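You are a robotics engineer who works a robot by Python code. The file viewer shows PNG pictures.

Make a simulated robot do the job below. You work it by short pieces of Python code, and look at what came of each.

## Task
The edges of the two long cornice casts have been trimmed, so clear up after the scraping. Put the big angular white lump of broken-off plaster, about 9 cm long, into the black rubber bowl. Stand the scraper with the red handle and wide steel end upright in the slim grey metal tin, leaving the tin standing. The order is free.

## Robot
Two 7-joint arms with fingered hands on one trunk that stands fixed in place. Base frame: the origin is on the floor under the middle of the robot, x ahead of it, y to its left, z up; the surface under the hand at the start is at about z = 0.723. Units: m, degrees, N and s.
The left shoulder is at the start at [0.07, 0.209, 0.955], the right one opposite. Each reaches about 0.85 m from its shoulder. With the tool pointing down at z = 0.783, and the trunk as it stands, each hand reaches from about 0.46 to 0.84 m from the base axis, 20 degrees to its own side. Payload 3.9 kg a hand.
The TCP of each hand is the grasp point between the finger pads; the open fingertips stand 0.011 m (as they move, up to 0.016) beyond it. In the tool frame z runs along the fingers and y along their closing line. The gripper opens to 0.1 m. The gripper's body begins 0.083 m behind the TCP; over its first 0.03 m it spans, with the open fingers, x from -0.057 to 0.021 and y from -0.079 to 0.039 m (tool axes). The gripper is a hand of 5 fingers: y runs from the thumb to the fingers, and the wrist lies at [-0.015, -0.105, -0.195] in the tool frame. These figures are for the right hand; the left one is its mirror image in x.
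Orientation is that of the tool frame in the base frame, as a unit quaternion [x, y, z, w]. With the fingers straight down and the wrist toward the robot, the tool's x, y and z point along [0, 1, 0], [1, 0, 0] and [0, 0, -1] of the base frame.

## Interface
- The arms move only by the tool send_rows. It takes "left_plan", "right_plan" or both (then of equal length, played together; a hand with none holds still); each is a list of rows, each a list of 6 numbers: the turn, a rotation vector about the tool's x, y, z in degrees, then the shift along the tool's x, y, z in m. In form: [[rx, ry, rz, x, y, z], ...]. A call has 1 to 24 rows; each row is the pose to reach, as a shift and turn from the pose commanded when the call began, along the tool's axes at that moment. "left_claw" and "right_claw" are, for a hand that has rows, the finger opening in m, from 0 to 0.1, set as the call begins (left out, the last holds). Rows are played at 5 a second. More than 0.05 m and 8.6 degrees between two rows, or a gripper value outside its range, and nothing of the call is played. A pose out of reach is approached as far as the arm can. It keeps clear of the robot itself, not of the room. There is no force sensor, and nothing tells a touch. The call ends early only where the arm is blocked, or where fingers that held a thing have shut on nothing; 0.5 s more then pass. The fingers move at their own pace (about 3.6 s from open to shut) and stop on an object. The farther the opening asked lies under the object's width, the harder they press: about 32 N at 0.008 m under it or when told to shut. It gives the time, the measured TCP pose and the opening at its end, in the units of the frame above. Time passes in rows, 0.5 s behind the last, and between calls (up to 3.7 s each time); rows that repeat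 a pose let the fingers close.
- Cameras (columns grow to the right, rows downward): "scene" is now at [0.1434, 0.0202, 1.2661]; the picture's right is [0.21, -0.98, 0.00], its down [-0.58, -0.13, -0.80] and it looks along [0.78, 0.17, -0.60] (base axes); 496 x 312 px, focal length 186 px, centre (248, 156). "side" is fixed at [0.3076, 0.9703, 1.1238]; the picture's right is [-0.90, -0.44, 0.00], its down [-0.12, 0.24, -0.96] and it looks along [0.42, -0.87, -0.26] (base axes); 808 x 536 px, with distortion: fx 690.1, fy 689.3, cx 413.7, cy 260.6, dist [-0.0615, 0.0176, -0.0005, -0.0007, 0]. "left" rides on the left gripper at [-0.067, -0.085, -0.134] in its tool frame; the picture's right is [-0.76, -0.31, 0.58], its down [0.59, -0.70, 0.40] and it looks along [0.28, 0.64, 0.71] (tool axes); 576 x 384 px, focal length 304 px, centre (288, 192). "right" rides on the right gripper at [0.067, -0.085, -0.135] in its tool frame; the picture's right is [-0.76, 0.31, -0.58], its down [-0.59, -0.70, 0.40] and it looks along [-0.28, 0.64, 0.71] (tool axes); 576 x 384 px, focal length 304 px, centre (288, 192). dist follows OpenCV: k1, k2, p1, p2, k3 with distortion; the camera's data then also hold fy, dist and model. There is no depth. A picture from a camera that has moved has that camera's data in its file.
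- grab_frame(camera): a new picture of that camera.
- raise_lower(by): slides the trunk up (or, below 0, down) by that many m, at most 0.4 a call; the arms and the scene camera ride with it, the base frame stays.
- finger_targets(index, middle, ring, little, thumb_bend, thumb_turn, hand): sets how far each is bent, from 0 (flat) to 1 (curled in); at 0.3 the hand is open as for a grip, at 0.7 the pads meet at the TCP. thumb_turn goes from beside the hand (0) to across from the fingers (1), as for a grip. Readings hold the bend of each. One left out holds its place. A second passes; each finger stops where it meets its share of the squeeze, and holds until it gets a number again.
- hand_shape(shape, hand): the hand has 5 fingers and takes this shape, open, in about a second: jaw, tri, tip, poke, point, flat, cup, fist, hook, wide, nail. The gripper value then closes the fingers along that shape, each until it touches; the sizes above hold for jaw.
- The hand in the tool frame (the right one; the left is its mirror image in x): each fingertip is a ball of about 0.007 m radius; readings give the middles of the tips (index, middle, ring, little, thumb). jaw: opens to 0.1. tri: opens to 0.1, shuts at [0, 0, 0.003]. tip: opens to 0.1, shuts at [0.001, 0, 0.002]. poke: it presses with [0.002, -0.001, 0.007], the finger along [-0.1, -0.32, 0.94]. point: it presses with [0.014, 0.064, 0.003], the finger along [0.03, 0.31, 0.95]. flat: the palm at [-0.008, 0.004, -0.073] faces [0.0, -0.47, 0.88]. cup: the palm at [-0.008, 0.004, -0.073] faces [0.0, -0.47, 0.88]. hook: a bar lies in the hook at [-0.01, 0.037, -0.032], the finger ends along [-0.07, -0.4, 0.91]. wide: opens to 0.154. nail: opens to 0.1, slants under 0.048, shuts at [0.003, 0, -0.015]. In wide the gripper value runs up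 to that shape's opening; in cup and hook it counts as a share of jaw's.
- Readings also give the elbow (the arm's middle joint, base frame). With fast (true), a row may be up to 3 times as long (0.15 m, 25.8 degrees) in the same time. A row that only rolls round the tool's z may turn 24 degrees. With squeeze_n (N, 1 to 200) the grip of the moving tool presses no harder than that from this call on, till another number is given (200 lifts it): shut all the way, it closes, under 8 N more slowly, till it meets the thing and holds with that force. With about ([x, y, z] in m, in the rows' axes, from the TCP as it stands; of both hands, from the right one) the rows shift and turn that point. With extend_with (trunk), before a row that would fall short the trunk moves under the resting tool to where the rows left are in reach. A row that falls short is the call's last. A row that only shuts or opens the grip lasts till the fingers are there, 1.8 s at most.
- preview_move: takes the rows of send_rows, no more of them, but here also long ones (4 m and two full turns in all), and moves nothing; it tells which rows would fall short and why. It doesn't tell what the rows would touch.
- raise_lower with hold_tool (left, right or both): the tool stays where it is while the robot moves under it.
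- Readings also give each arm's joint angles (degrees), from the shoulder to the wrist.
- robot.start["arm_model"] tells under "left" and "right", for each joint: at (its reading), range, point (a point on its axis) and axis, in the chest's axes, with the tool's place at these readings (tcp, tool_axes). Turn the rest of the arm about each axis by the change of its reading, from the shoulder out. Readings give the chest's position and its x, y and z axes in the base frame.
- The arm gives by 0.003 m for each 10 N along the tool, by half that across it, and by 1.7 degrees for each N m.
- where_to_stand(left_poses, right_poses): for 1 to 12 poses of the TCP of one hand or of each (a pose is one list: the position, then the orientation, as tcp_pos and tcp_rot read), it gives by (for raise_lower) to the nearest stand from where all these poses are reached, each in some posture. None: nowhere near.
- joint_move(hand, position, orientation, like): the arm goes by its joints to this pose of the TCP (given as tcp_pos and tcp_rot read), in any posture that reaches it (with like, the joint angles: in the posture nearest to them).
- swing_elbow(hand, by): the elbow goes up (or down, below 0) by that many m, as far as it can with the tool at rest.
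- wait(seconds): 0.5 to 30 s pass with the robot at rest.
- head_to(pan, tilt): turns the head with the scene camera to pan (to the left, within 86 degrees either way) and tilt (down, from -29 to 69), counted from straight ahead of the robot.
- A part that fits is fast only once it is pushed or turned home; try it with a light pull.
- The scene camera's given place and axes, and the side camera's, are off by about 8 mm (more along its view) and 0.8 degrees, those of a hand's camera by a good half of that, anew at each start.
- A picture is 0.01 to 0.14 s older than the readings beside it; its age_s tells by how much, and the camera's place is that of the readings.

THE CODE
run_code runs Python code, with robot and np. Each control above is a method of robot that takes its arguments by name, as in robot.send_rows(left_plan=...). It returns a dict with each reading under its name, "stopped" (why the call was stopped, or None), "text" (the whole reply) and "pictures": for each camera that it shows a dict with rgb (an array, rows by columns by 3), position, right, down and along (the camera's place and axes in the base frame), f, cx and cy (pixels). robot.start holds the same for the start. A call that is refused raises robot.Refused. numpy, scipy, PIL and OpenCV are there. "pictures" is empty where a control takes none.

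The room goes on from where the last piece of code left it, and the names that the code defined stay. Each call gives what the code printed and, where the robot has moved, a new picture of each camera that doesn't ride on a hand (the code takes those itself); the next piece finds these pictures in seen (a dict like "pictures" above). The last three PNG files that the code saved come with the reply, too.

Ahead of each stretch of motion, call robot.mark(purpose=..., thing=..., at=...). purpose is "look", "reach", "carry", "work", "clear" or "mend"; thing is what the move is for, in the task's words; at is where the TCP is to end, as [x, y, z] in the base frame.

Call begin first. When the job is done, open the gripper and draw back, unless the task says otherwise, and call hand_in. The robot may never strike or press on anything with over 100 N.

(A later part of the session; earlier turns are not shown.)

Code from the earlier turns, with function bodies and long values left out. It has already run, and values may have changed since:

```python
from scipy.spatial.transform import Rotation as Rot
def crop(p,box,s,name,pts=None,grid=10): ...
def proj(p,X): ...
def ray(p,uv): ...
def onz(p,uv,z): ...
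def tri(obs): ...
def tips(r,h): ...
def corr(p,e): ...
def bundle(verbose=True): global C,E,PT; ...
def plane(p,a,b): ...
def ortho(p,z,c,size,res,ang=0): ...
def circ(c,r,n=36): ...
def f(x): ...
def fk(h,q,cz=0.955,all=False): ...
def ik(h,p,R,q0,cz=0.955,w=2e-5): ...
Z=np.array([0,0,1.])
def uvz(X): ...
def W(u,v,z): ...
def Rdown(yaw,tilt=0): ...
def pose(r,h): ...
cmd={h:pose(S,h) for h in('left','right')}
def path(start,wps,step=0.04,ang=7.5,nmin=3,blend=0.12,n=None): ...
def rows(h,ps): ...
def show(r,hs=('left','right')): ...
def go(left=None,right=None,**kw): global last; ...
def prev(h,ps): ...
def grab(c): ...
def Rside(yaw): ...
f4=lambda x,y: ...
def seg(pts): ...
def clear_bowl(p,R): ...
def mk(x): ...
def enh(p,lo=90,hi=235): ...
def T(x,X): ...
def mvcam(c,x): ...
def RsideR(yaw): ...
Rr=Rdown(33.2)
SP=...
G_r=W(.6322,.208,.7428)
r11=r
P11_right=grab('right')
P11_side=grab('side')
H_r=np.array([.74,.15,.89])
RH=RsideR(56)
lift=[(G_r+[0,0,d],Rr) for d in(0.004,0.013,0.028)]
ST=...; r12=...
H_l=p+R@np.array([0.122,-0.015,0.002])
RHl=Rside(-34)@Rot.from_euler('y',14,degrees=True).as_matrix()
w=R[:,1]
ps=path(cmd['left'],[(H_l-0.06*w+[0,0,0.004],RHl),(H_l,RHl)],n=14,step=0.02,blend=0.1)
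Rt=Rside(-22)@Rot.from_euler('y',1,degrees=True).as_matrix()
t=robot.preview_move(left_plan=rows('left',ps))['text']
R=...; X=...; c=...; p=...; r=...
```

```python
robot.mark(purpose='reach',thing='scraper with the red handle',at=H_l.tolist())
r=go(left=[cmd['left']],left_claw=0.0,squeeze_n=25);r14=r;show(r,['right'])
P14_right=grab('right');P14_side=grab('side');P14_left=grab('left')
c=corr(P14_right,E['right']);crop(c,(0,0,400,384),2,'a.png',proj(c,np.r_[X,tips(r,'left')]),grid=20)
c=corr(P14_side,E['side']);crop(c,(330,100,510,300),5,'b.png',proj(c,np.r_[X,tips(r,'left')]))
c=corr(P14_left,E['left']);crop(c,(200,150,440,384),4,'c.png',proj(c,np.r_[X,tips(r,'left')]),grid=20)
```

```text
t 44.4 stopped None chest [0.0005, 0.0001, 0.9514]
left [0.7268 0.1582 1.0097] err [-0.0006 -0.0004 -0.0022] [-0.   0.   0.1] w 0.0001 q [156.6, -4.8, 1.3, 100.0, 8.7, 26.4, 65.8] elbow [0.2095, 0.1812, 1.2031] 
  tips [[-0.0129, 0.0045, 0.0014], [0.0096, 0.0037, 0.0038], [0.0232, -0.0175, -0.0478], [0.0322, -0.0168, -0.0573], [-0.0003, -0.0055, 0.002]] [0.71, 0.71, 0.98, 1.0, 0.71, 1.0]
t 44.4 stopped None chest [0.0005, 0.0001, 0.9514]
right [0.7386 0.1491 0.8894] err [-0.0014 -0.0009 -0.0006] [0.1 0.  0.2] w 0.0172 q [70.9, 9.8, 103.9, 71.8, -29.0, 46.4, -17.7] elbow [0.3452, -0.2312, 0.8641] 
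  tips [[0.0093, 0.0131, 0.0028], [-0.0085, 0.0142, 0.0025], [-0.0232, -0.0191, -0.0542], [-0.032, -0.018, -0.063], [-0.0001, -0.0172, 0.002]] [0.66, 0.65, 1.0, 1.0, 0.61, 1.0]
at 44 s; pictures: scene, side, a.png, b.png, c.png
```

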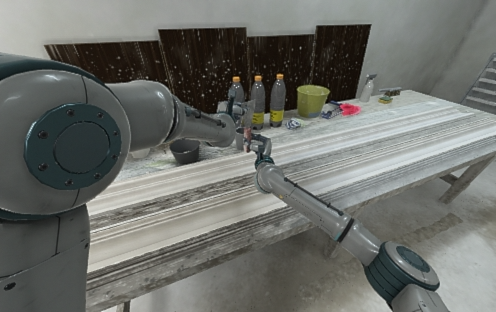

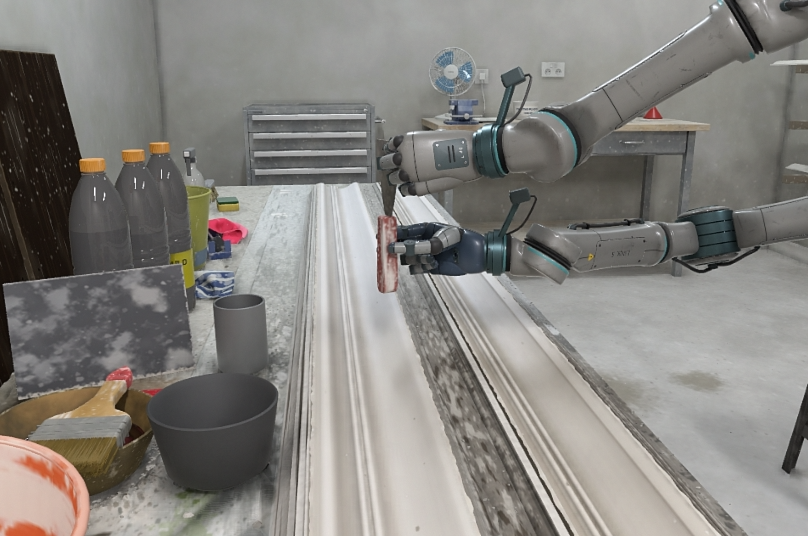

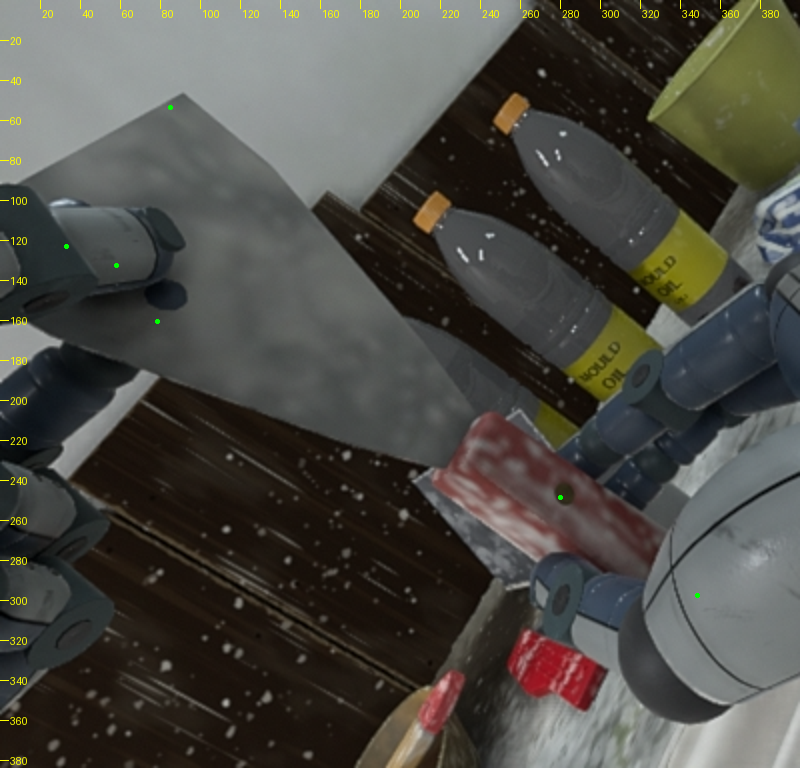

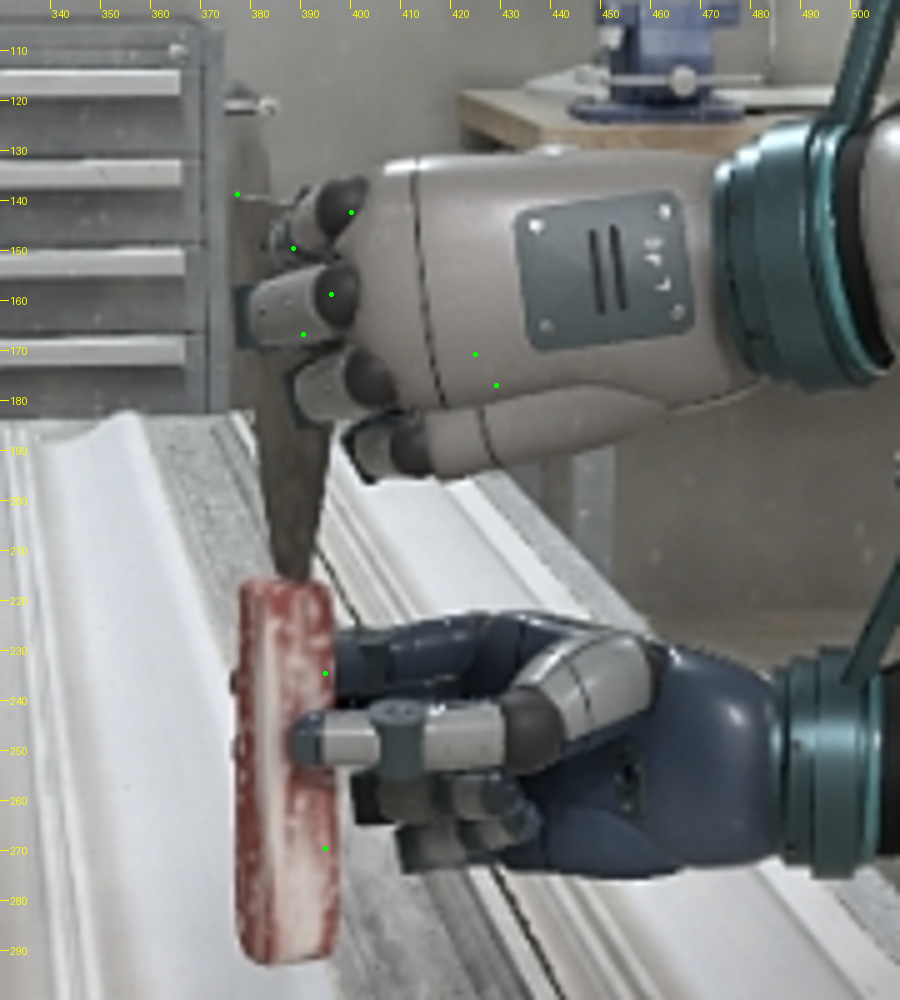

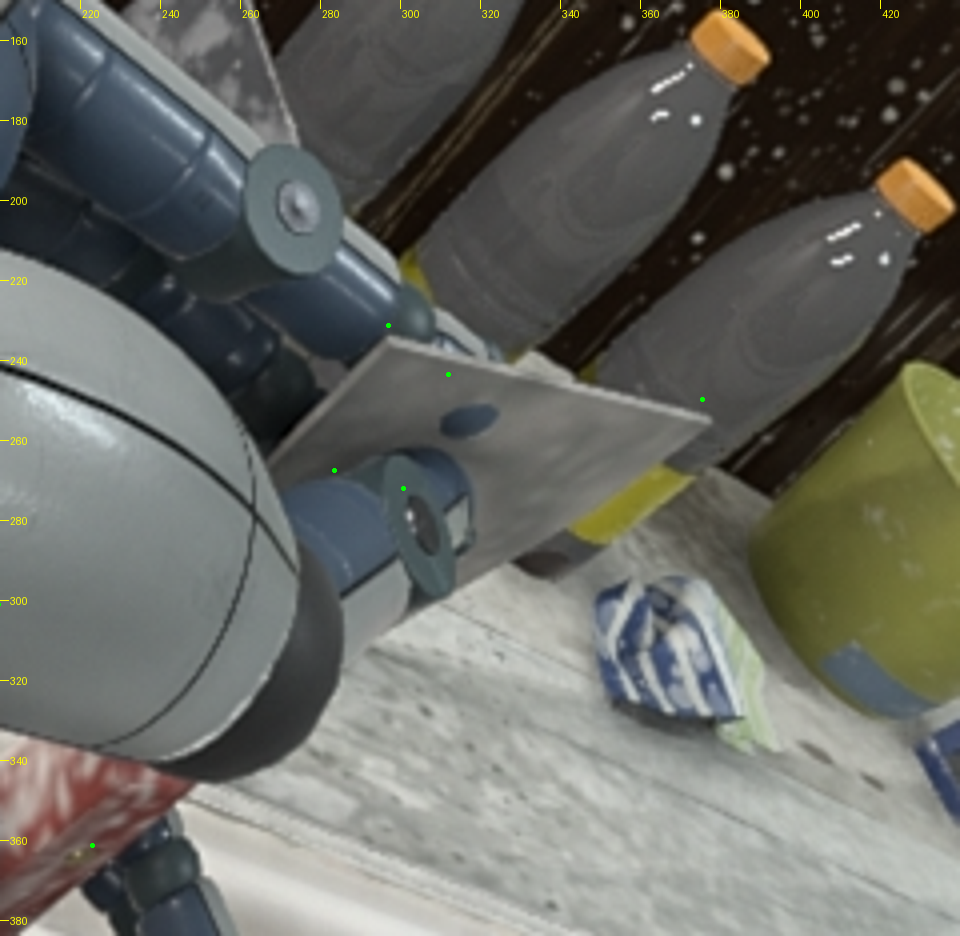

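```python
robot.mark(purpose='clear',thing='scraper with the red handle',at=H_r.tolist())
r=go(right=[cmd['right']],right_claw=0.042);r15=r;show(r,['left'])
P15_right=grab('right');P15_side=grab('side');P15_left=grab('left')
c=corr(P15_right,E['right']);crop(c,(0,0,400,384),2,'a.png',proj(c,np.r_[X,tips(r,'left')]),grid=20)
c=corr(P15_side,E['side']);crop(c,(330,100,510,320),5,'b.png',proj(c,np.r_[X,tips(r,'left')]))
c=corr(P15_left,E['left']);crop(c,(200,150,440,384),4,'c.png',proj(c,np.r_[X,tips(r,'left')]),grid=20)
```

```text
t 45.7 stopped None chest [0.0005, 0.0001, 0.9514]
right [0.7386 0.1491 0.8895] err [-0.0014 -0.0009 -0.0005] [ 0.1 -0.   0.3] w 0.0429 q [70.9, 9.8, 103.9, 71.8, -28.9, 46.4, -17.8] elbow [0.3462, -0.2262, 0.8649] 
  tips [[0.0097, 0.0282, 0.0021], [-0.0086, 0.0286, 0.0043], [-0.0232, -0.0168, -0.0444], [-0.033, -0.0169, -0.0504], [0.0004, -0.0292, 0.002]] [0.54, 0.54, 0.95, 0.97, 0.52, 1.0]
t 45.7 stopped None chest [0.0005, 0.0001, 0.9514]
left [0.7268 0.1583 1.0096] err [-0.0006 -0.0003 -0.0023] [-0.  -0.1  0. ] w 0.0001 q [156.6, -4.8, 1.2, 100.0, 8.6, 26.4, 65.8] elbow [0.2095, 0.1812, 1.2031] 
  tips [[-0.011, 0.004, 0.0006], [0.0091, 0.0041, 0.004], [0.0236, -0.0208, -0.0533], [0.0322, -0.0169, -0.0627], [-0.0003, -0.0055, 0.002]] [0.71, 0.71, 1.0, 1.0, 0.71, 1.0]
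at 46 s; pictures: scene, side, a.png, b.png, c.png
```

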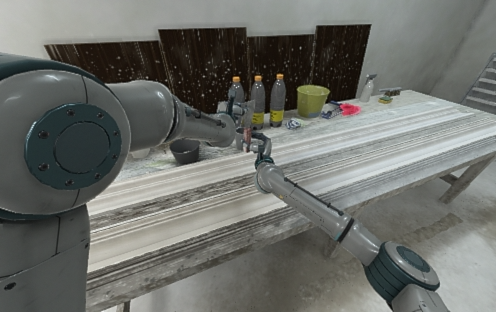

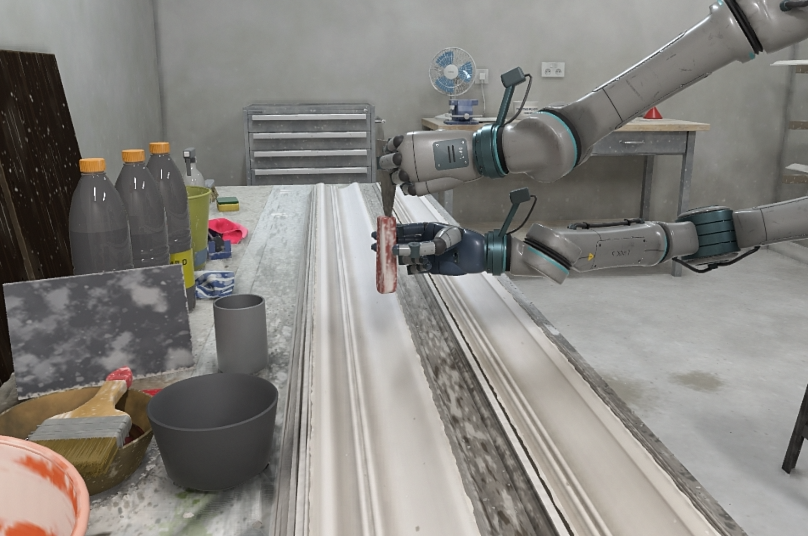

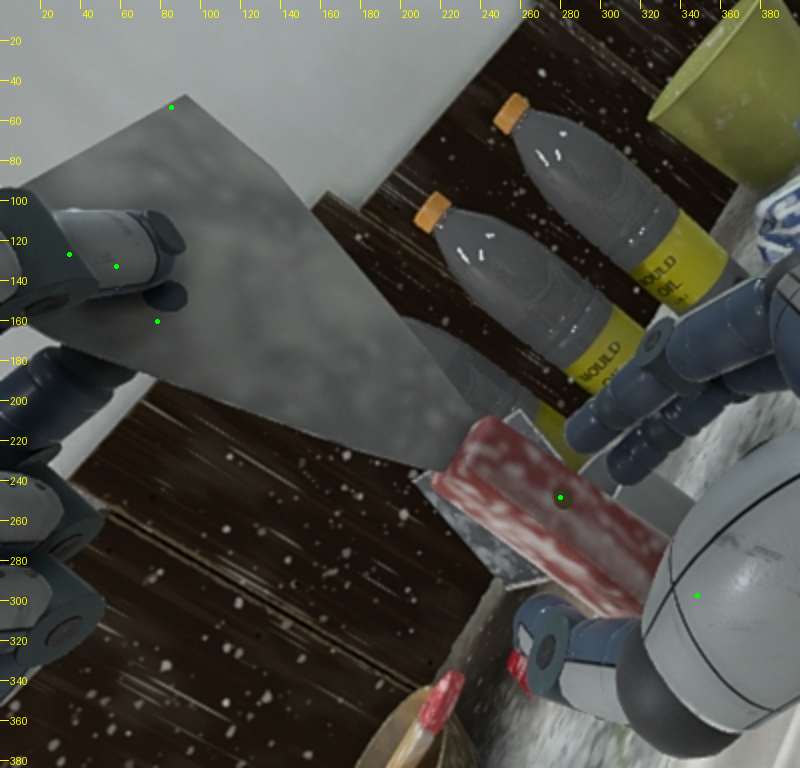

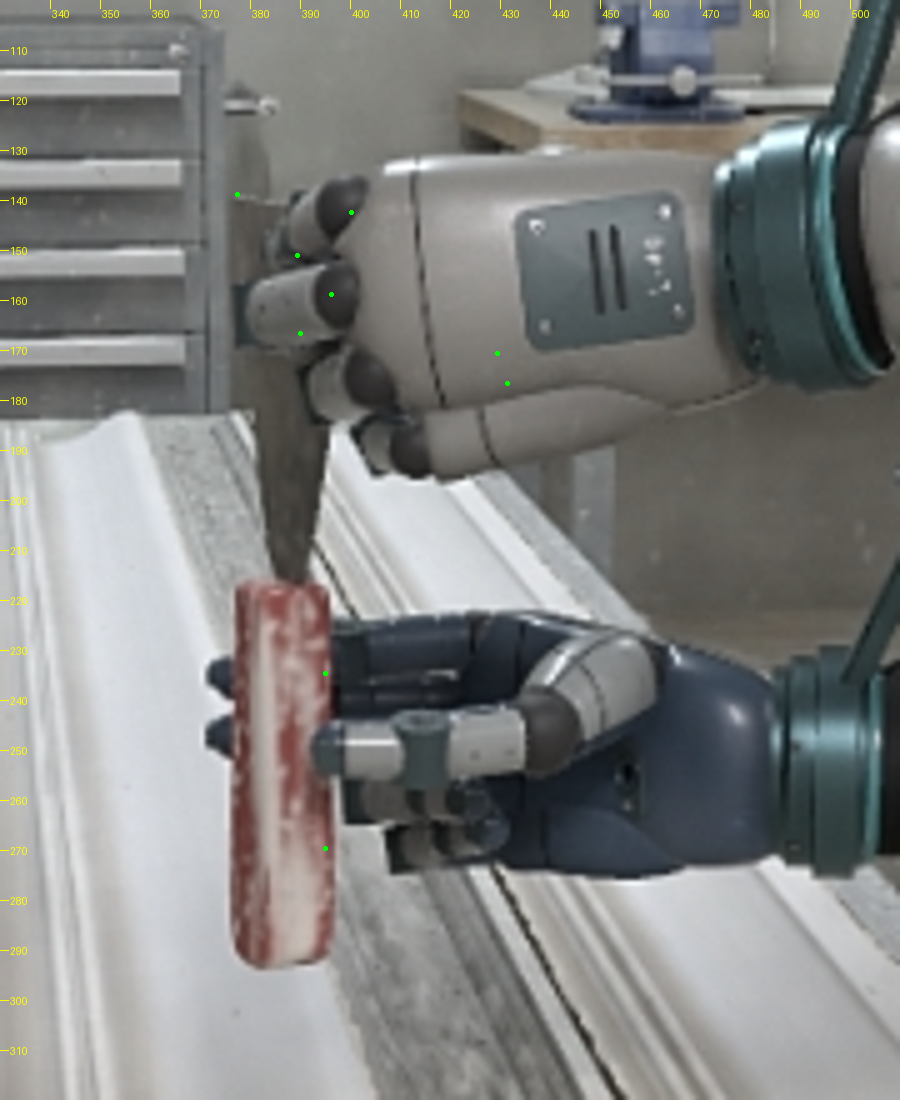

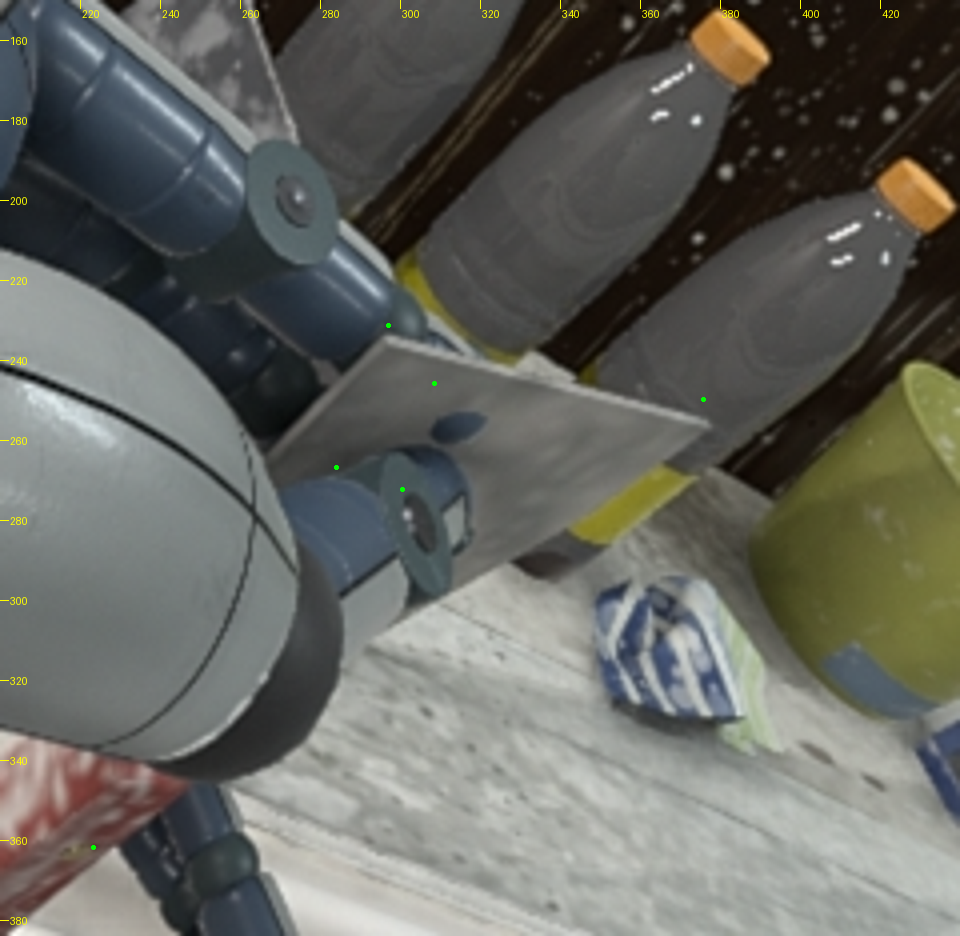

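```python
p,R=pose(r15,'right');pl,Rl_=pose(r15,'left')
SM=np.array([[-.068,0,.0025],[.0405,0,.002],[.0137,.0003,-.008],[-.0367,.0003,-.0075],[.1432,-.0325,0],[.1432,.0322,0]]) # handle end, neck, rivets, corners
SL=(SM@R.T+p-pl)@Rl_;print(SL)
back=np.array([.675,0.0,.89])
robot.mark(purpose='clear',thing='scraper with the red handle',at=back.tolist())
r=go(right=path(cmd['right'],[(H_r-0.06*RH[:,2],RH),(back,RsideR(50))],step=0.03),right_claw=0.06)
TIN=PT['tin'].copy();th=np.array([np.cos(np.radians(-22)),np.sin(np.radians(-22)),0])
def tcp_for(end,R): return np.array(end)-R@SL[0]
P_in=tcp_for(TIN+0.004*th+[0,0,0.014],Rt);print(P_in,np.degrees(np.arccos((Rt@(SL[1]-SL[0]))[2]/np.linalg.norm(SL[1]-SL[0]))))
if not r['stopped']:
    robot.mark(purpose='carry',thing='scraper with the red handle',at=(P_in-[0,0,0.104]).tolist())
    r=go(left=path(cmd['left'],[(P_in+[-0.02,-0.008,0.022],Rt),(P_in,Rt)],step=0.02));r16=r
    P16_right=grab('right');P16_side=grab('side');P16_left=grab('left')
    def look(r,Pr,Ps,Pl):
        p,R=pose(r,'left');X=np.r_[SL@R.T+p,circ(TIN,.036,24),circ([TIN[0],TIN[1],.703],.037,24)]
        c=corr(Pr,E['right']);crop(c,(20,150,300,384),4,'a.png',proj(c,X),grid=20)
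        c=corr(Ps,E['side']);crop(c,(170,130,370,390),4,'b.png',proj(c,X))
        c=corr(Pl,E['left']);crop(c,(100,150,440,384),3,'c.png',proj(c,X),grid=20)
    look(r,P16_right,P16_side,P16_left)
```

```text
[[ 0.179   0.0016  0.0597]
 [ 0.0737  0.0009  0.0337]
 [ 0.0996 -0.009   0.0404]
 [ 0.1485 -0.0084  0.0525]
 [-0.0182 -0.0015 -0.0225]
 [-0.0338 -0.0012  0.0403]]
t 47.7 stopped None chest [0.0005, 0.0001, 0.9516]
right [ 0.6747 -0.001   0.889 ] err [-0.0003 -0.001  -0.001 ] [-0.2  0.   0. ] w 0.0593 q [65.7, 39.9, 104.8, 106.2, -30.6, 58.8, -20.8] elbow [0.2924, -0.3735, 0.8597] 
  tips [[0.0092, 0.0355, 0.0032], [-0.0079, 0.0371, 0.0039], [-0.0247, -0.0174, -0.0415], [-0.033, -0.0157, -0.0491], [0.0002, -0.0389, 0.0023]] [0.47, 0.46, 0.94, 0.96, 0.45, 1.0]
[0.8971 0.2452 0.9938] 12.90281332609681
t 50.3 stopped None chest [0.0006, 0.0002, 0.9518]
left [0.8959 0.2458 0.9928] err [-0.0012  0.0006 -0.001 ] [ 0.2  0.1 -0.3] w 0.0001 q [114.4, -4.9, -15.1, 41.5, 41.5, 19.4, 55.2] elbow [0.3418, 0.1898, 1.0453] 
  tips [[-0.0082, 0.0055, 0.0018], [0.0086, 0.0042, 0.0033], [0.0224, -0.0186, -0.0552], [0.0322, -0.0169, -0.0627], [-0.0003, -0.0059, 0.0009]] [0.72, 0.71, 1.0, 1.0, 0.71, 1.0]
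at 50 s; pictures: scene, side, a.png, b.png, c.png
```

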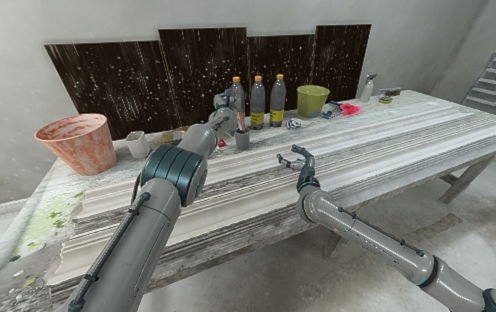

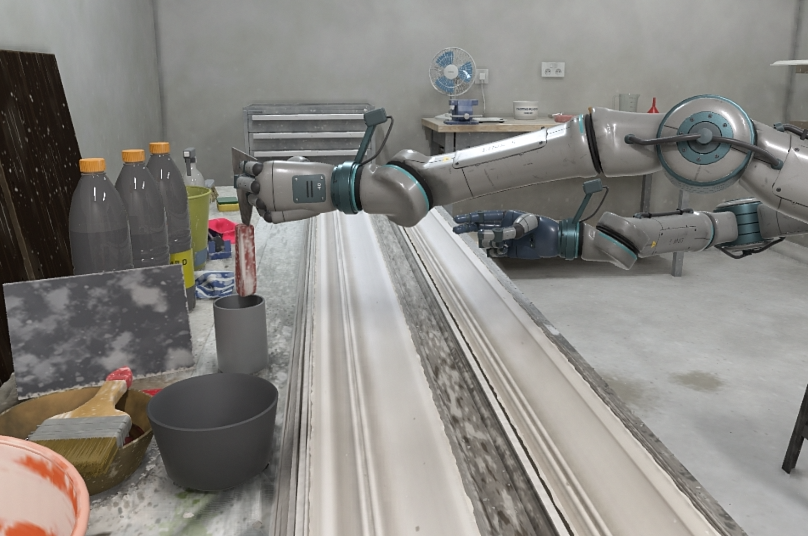

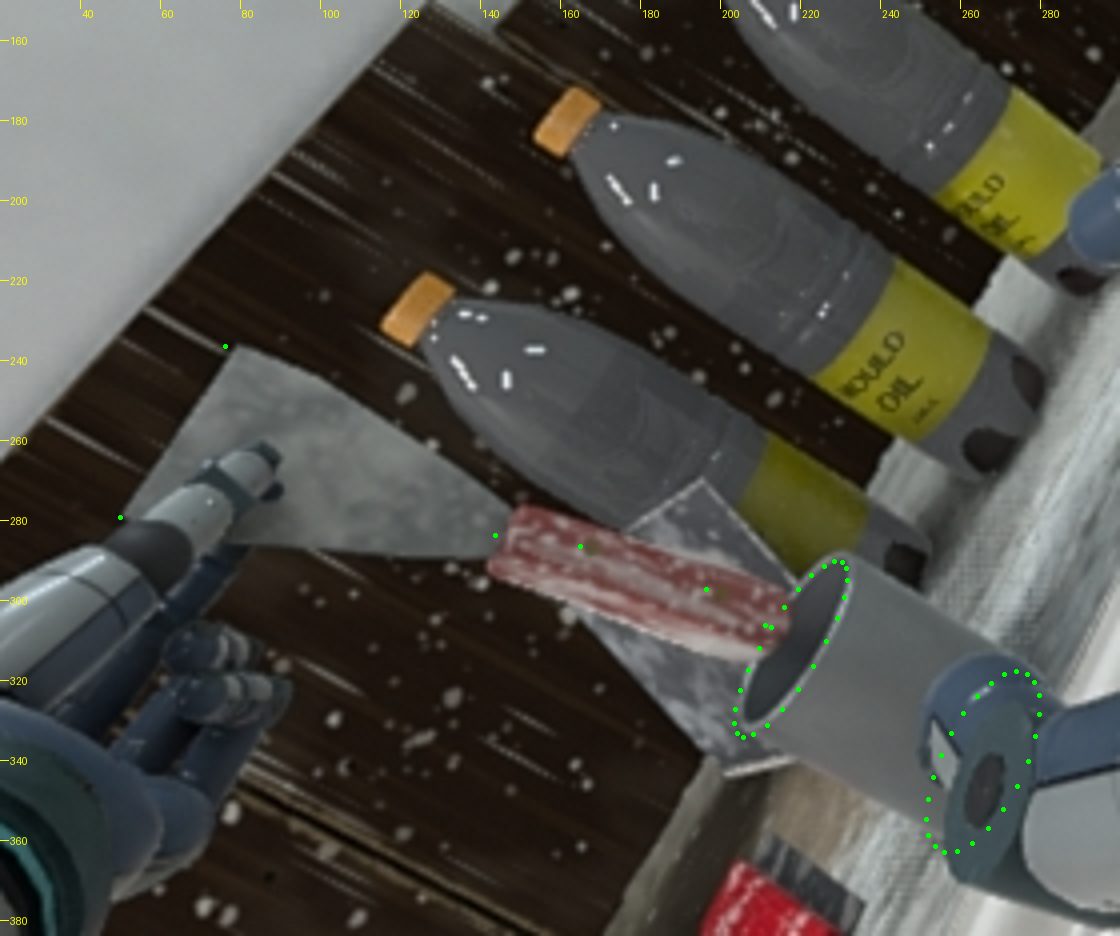

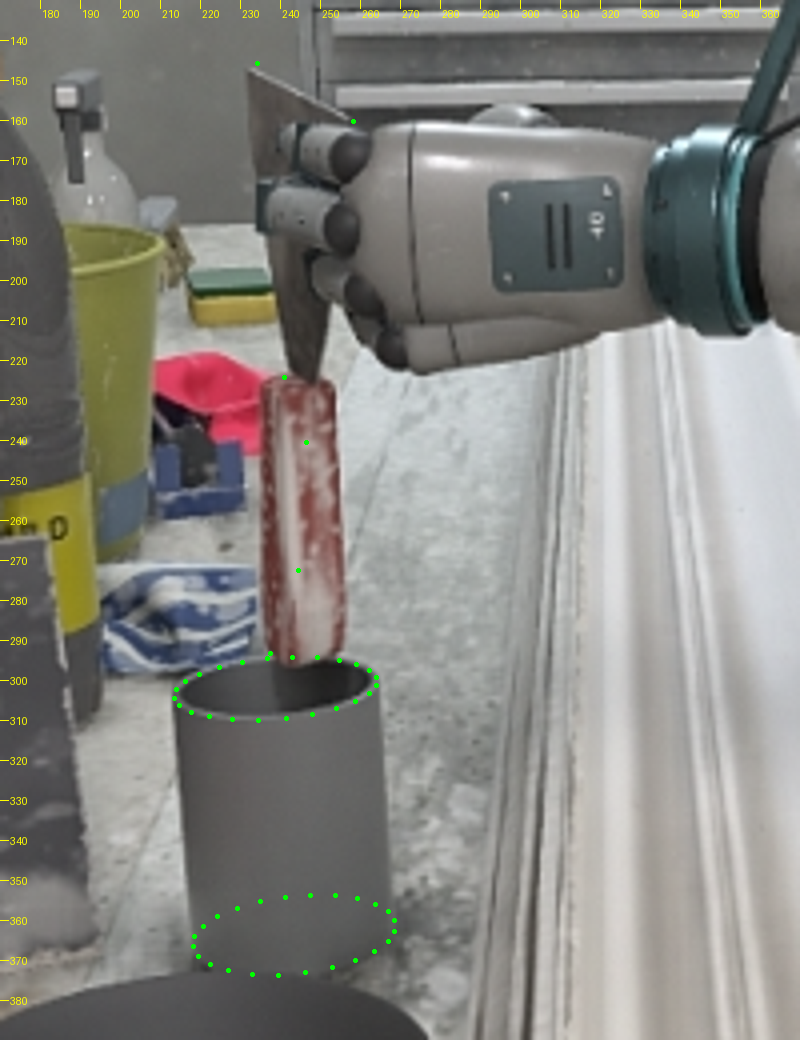

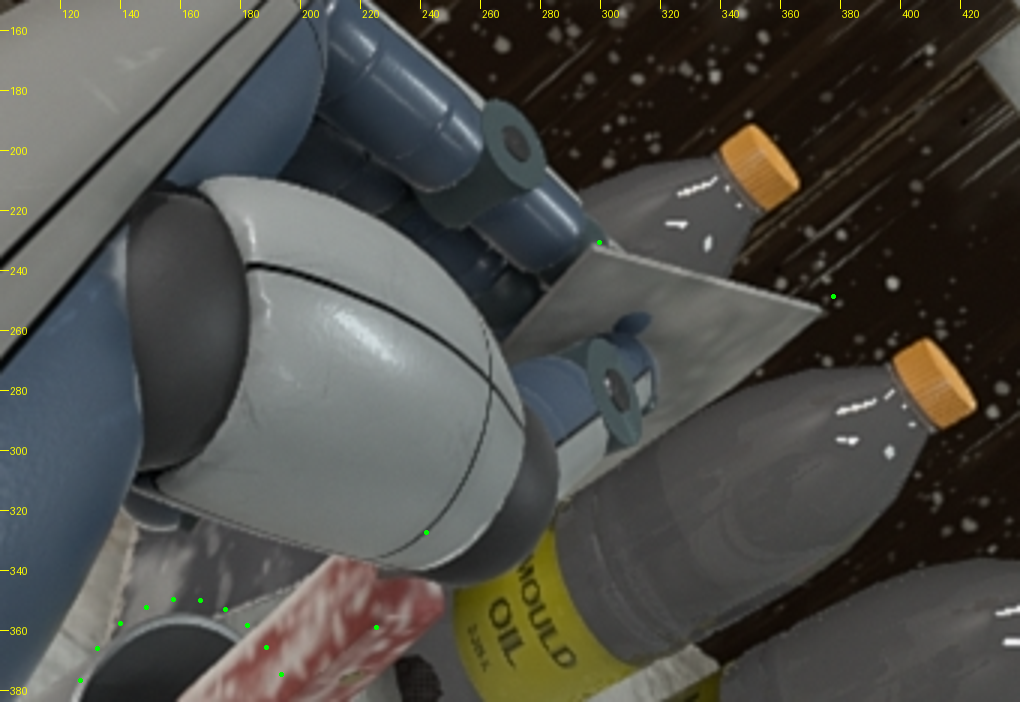

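```python
cs,cr=corr(P16_side,E['side']),corr(P16_right,E['right'])
M={}
for k,(a,b) in dict(end=((246.5,294),(215.5,306.5)),neck=((244.3,224.5),(145.5,284.5)),far=((232.3,146.8),(79.3,236.5)),near=((258,160.5),(50,279)),tin=((239,301.8),(219.3,310.5))).items():
    M[k],e=tri([(cs,np.array(a)),(cr,np.array(b))]);print(k,M[k],e)
ax=(M['far']+M['near'])/2-M['end'];print(np.linalg.norm(ax));ax/=np.linalg.norm(ax);print(ax,np.degrees(np.arccos(ax[2])),TIN)
crop(cr,(135,260,275,370),9,'a.png',proj(cr,np.r_[circ(M['tin'],.036),[M['end'],M['neck']]]))
```

```text
end [0.9398 0.2175 0.8102] [array([-0. , -0.1]), array([0.1, 0.1])]
neck [0.9228 0.2318 0.9172] [array([0.1, 0.5]), array([-0.4, -0.4])]
far [0.9371 0.2292 1.0239] [array([-0. ,  0.3]), array([-0.3, -0.2])]
near [0.8754 0.253  1.0115] [array([ 0. , -0.2]), array([0.2, 0.2])]
tin [0.948  0.2253 0.7987] [array([0.1, 0.3]), array([-0.2, -0.2])]
0.21146819362494437
[-0.1585  0.1116  0.981 ] 11.17475035699733 [0.9465 0.227  0.7998]
at 50 s; pictures: a.png
```

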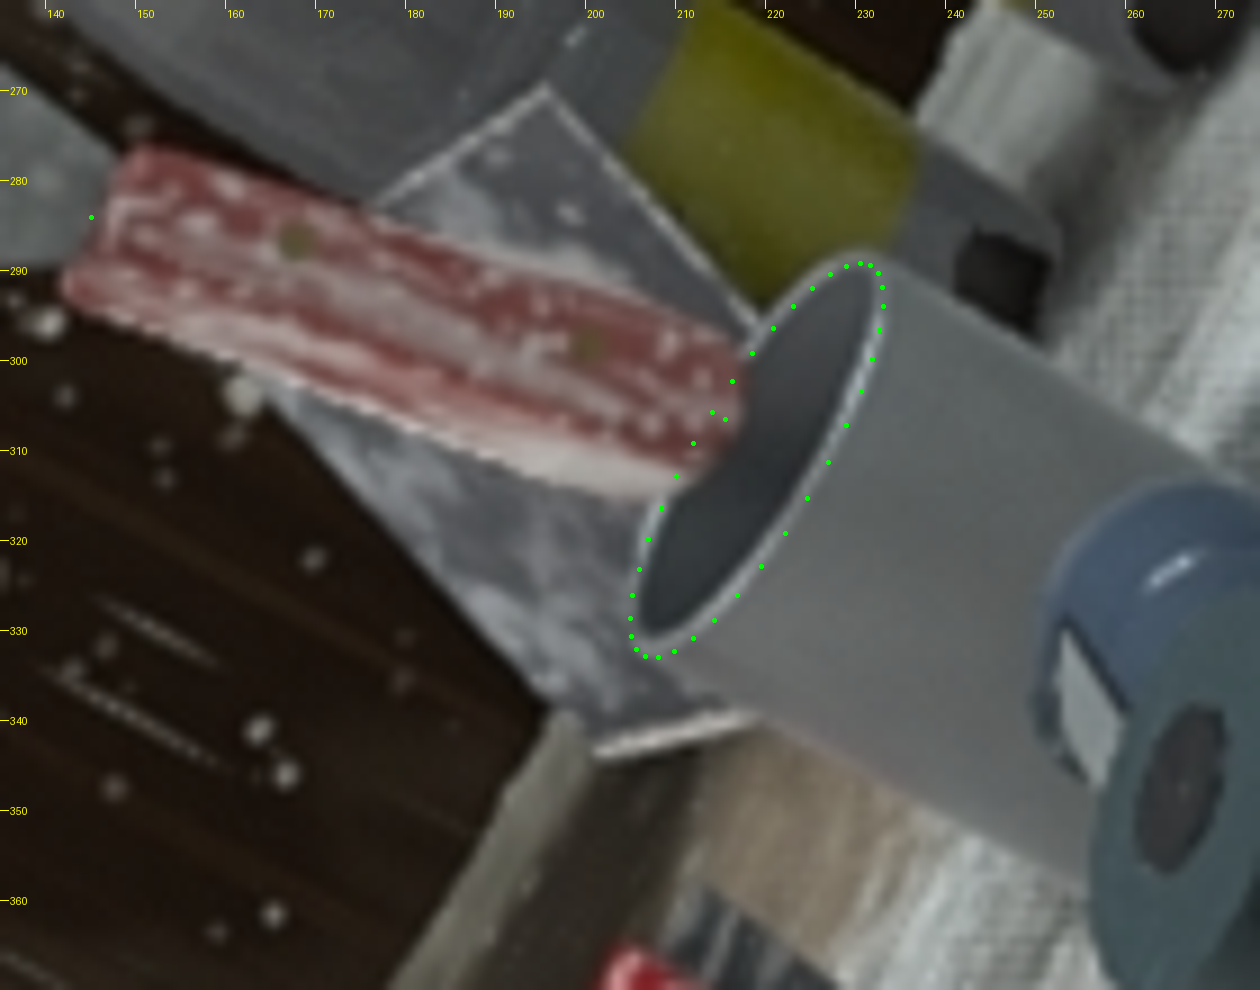

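```python
p,R=cmd['left']
e_t=R.T@(M['end']-p)
want=-th*np.sin(np.radians(12.5))+Z*np.cos(np.radians(12.5))
Rt2=Rot.from_rotvec(np.cross(ax,want)).as_matrix()@R
T0=M['tin']*[1,1,0]
w1=(T0+0.003*th+[0,0,0.782]-Rt2@e_t,Rt2);w2=(T0+0.0005*th+[0,0,0.710]-Rt2@e_t,Rt2)
ps=path(cmd['left'],[w1,w2],n=11);print(w1[0],w2[0])
t=robot.preview_move(left_plan=rows('left',ps))['text'];print(t)
if 'fall short' not in t:
    robot.mark(purpose='carry',thing='scraper with the red handle',at=w2[0].tolist())
    pm,Rm=pose(r16,'left');SL=(np.array([M[k] for k in('end','neck','near','far')])-pm)@Rm;TIN=M['tin']
    r=go(left=ps);r17=r
    P17_right=grab('right');P17_side=grab('side');P17_left=grab('left')
    look(r,P17_right,P17_side,P17_left)
```

```text
[0.9001 0.246  0.9643] [0.8978 0.247  0.8923]
every row is in reach
left fingertips at the last pose, as now bent (base frame): [[0.9, 0.251, 0.9], [0.902, 0.25, 0.883], [0.84, 0.25, 0.868], [0.833, 0.255, 0.859], [0.897, 0.24, 0.893]]
t 52.8 stopped None chest [0.0005, 0.0001, 0.9518]
left [0.8955 0.2454 0.892 ] err [-0.0023 -0.0016 -0.0003] [-0.1 -0.  -0.2] w 0.0001 q [101.1, -4.1, -15.3, 36.3, 29.5, 31.7, 61.9] elbow [0.3573, 0.1955, 0.9797] 
  tips [[-0.0082, 0.0055, 0.0018], [0.0091, 0.0031, 0.0028], [0.0224, -0.0186, -0.0552], [0.0322, -0.0169, -0.0627], [0.0001, -0.0057, 0.0015]] [0.71, 0.71, 1.0, 1.0, 0.71, 1.0]
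at 53 s; pictures: scene, side, a.png, b.png, c.png
```

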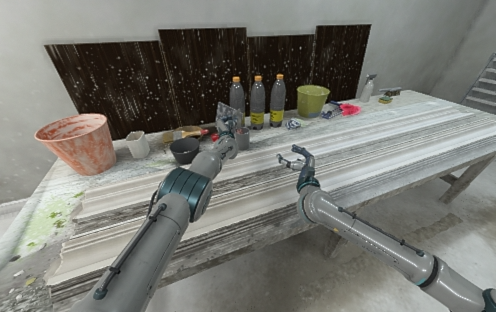

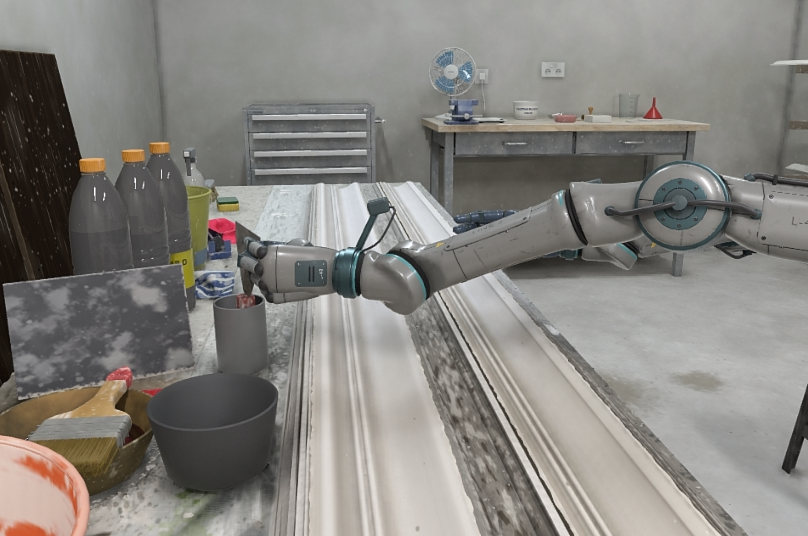

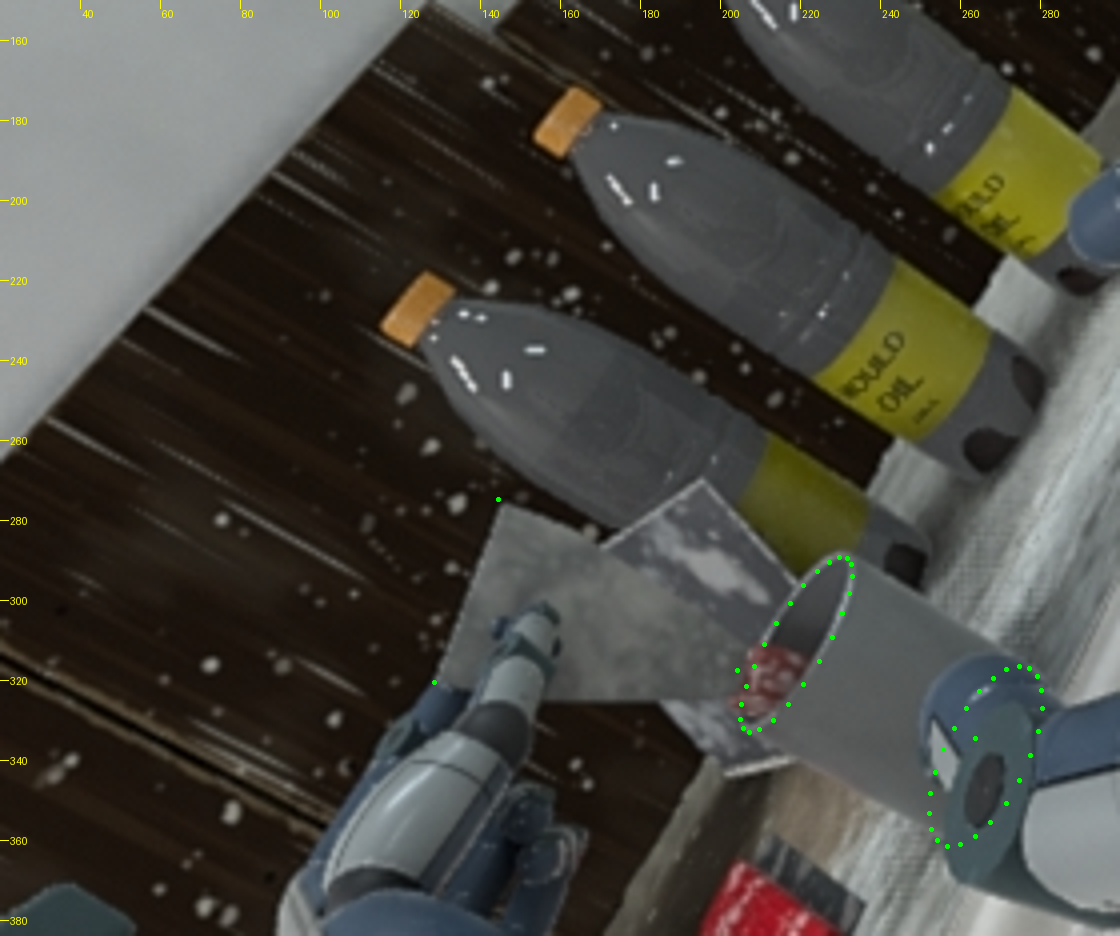

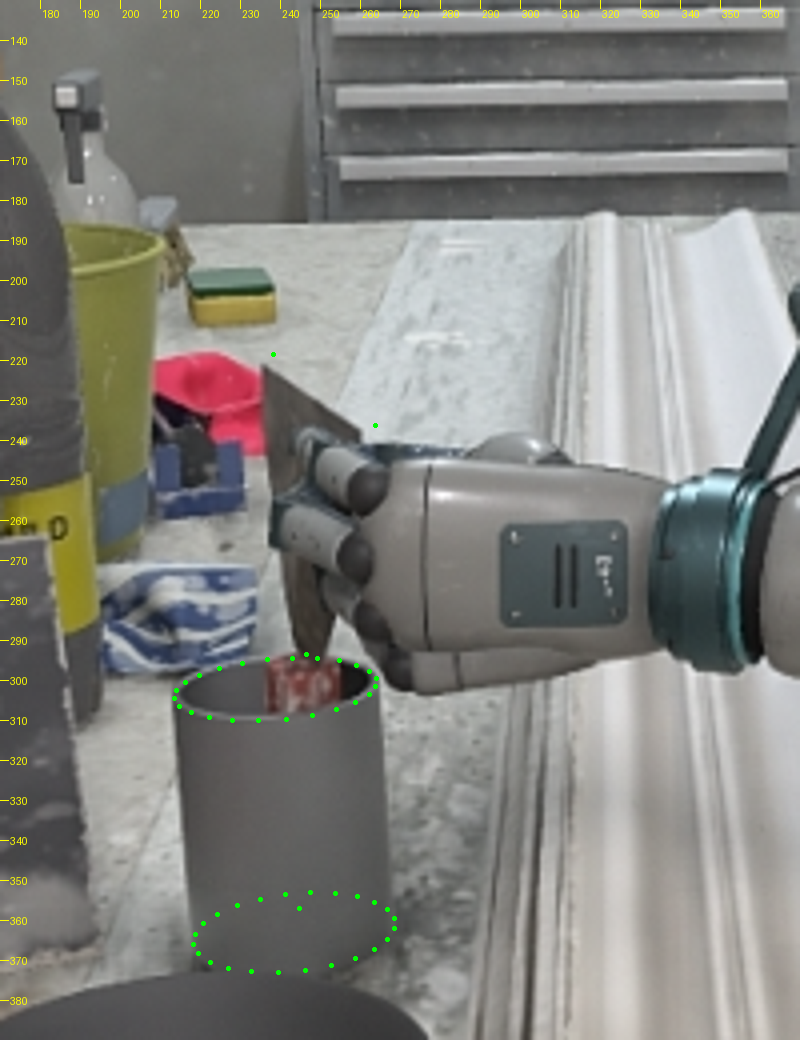

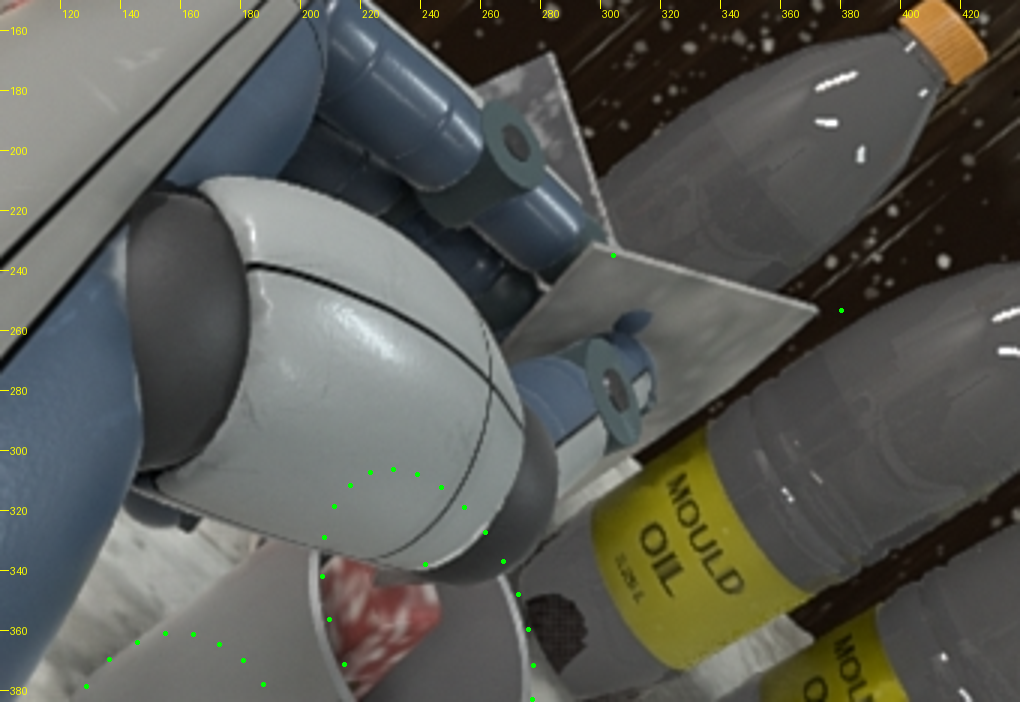

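```python
robot.mark(purpose='clear',thing='scraper with the red handle',at=cmd['left'][0].tolist())
r=go(left=[cmd['left']],left_claw=0.05);r18=r
P18_right=grab('right');P18_side=grab('side');P18_left=grab('left')
look(r,P18_right,P18_side,P18_left)
```

```text
t 54.3 stopped None chest [0.0004, 0.0001, 0.9518]
left [0.8955 0.2453 0.8924] err [-0.0023 -0.0017  0.0001] [-0.1 -0.1 -0.2] w 0.0505 q [101.1, -4.1, -15.3, 36.3, 29.5, 31.7, 61.9] elbow [0.3573, 0.1955, 0.9797] 
  tips [[-0.0088, 0.0329, 0.0043], [0.0089, 0.0309, 0.0041], [0.0237, -0.0173, -0.0419], [0.0325, -0.0159, -0.0505], [-0.0003, -0.0324, 0.0034]] [0.5, 0.51, 0.94, 0.96, 0.49, 1.0]
at 54 s; pictures: scene, side, a.png, b.png, c.png
```

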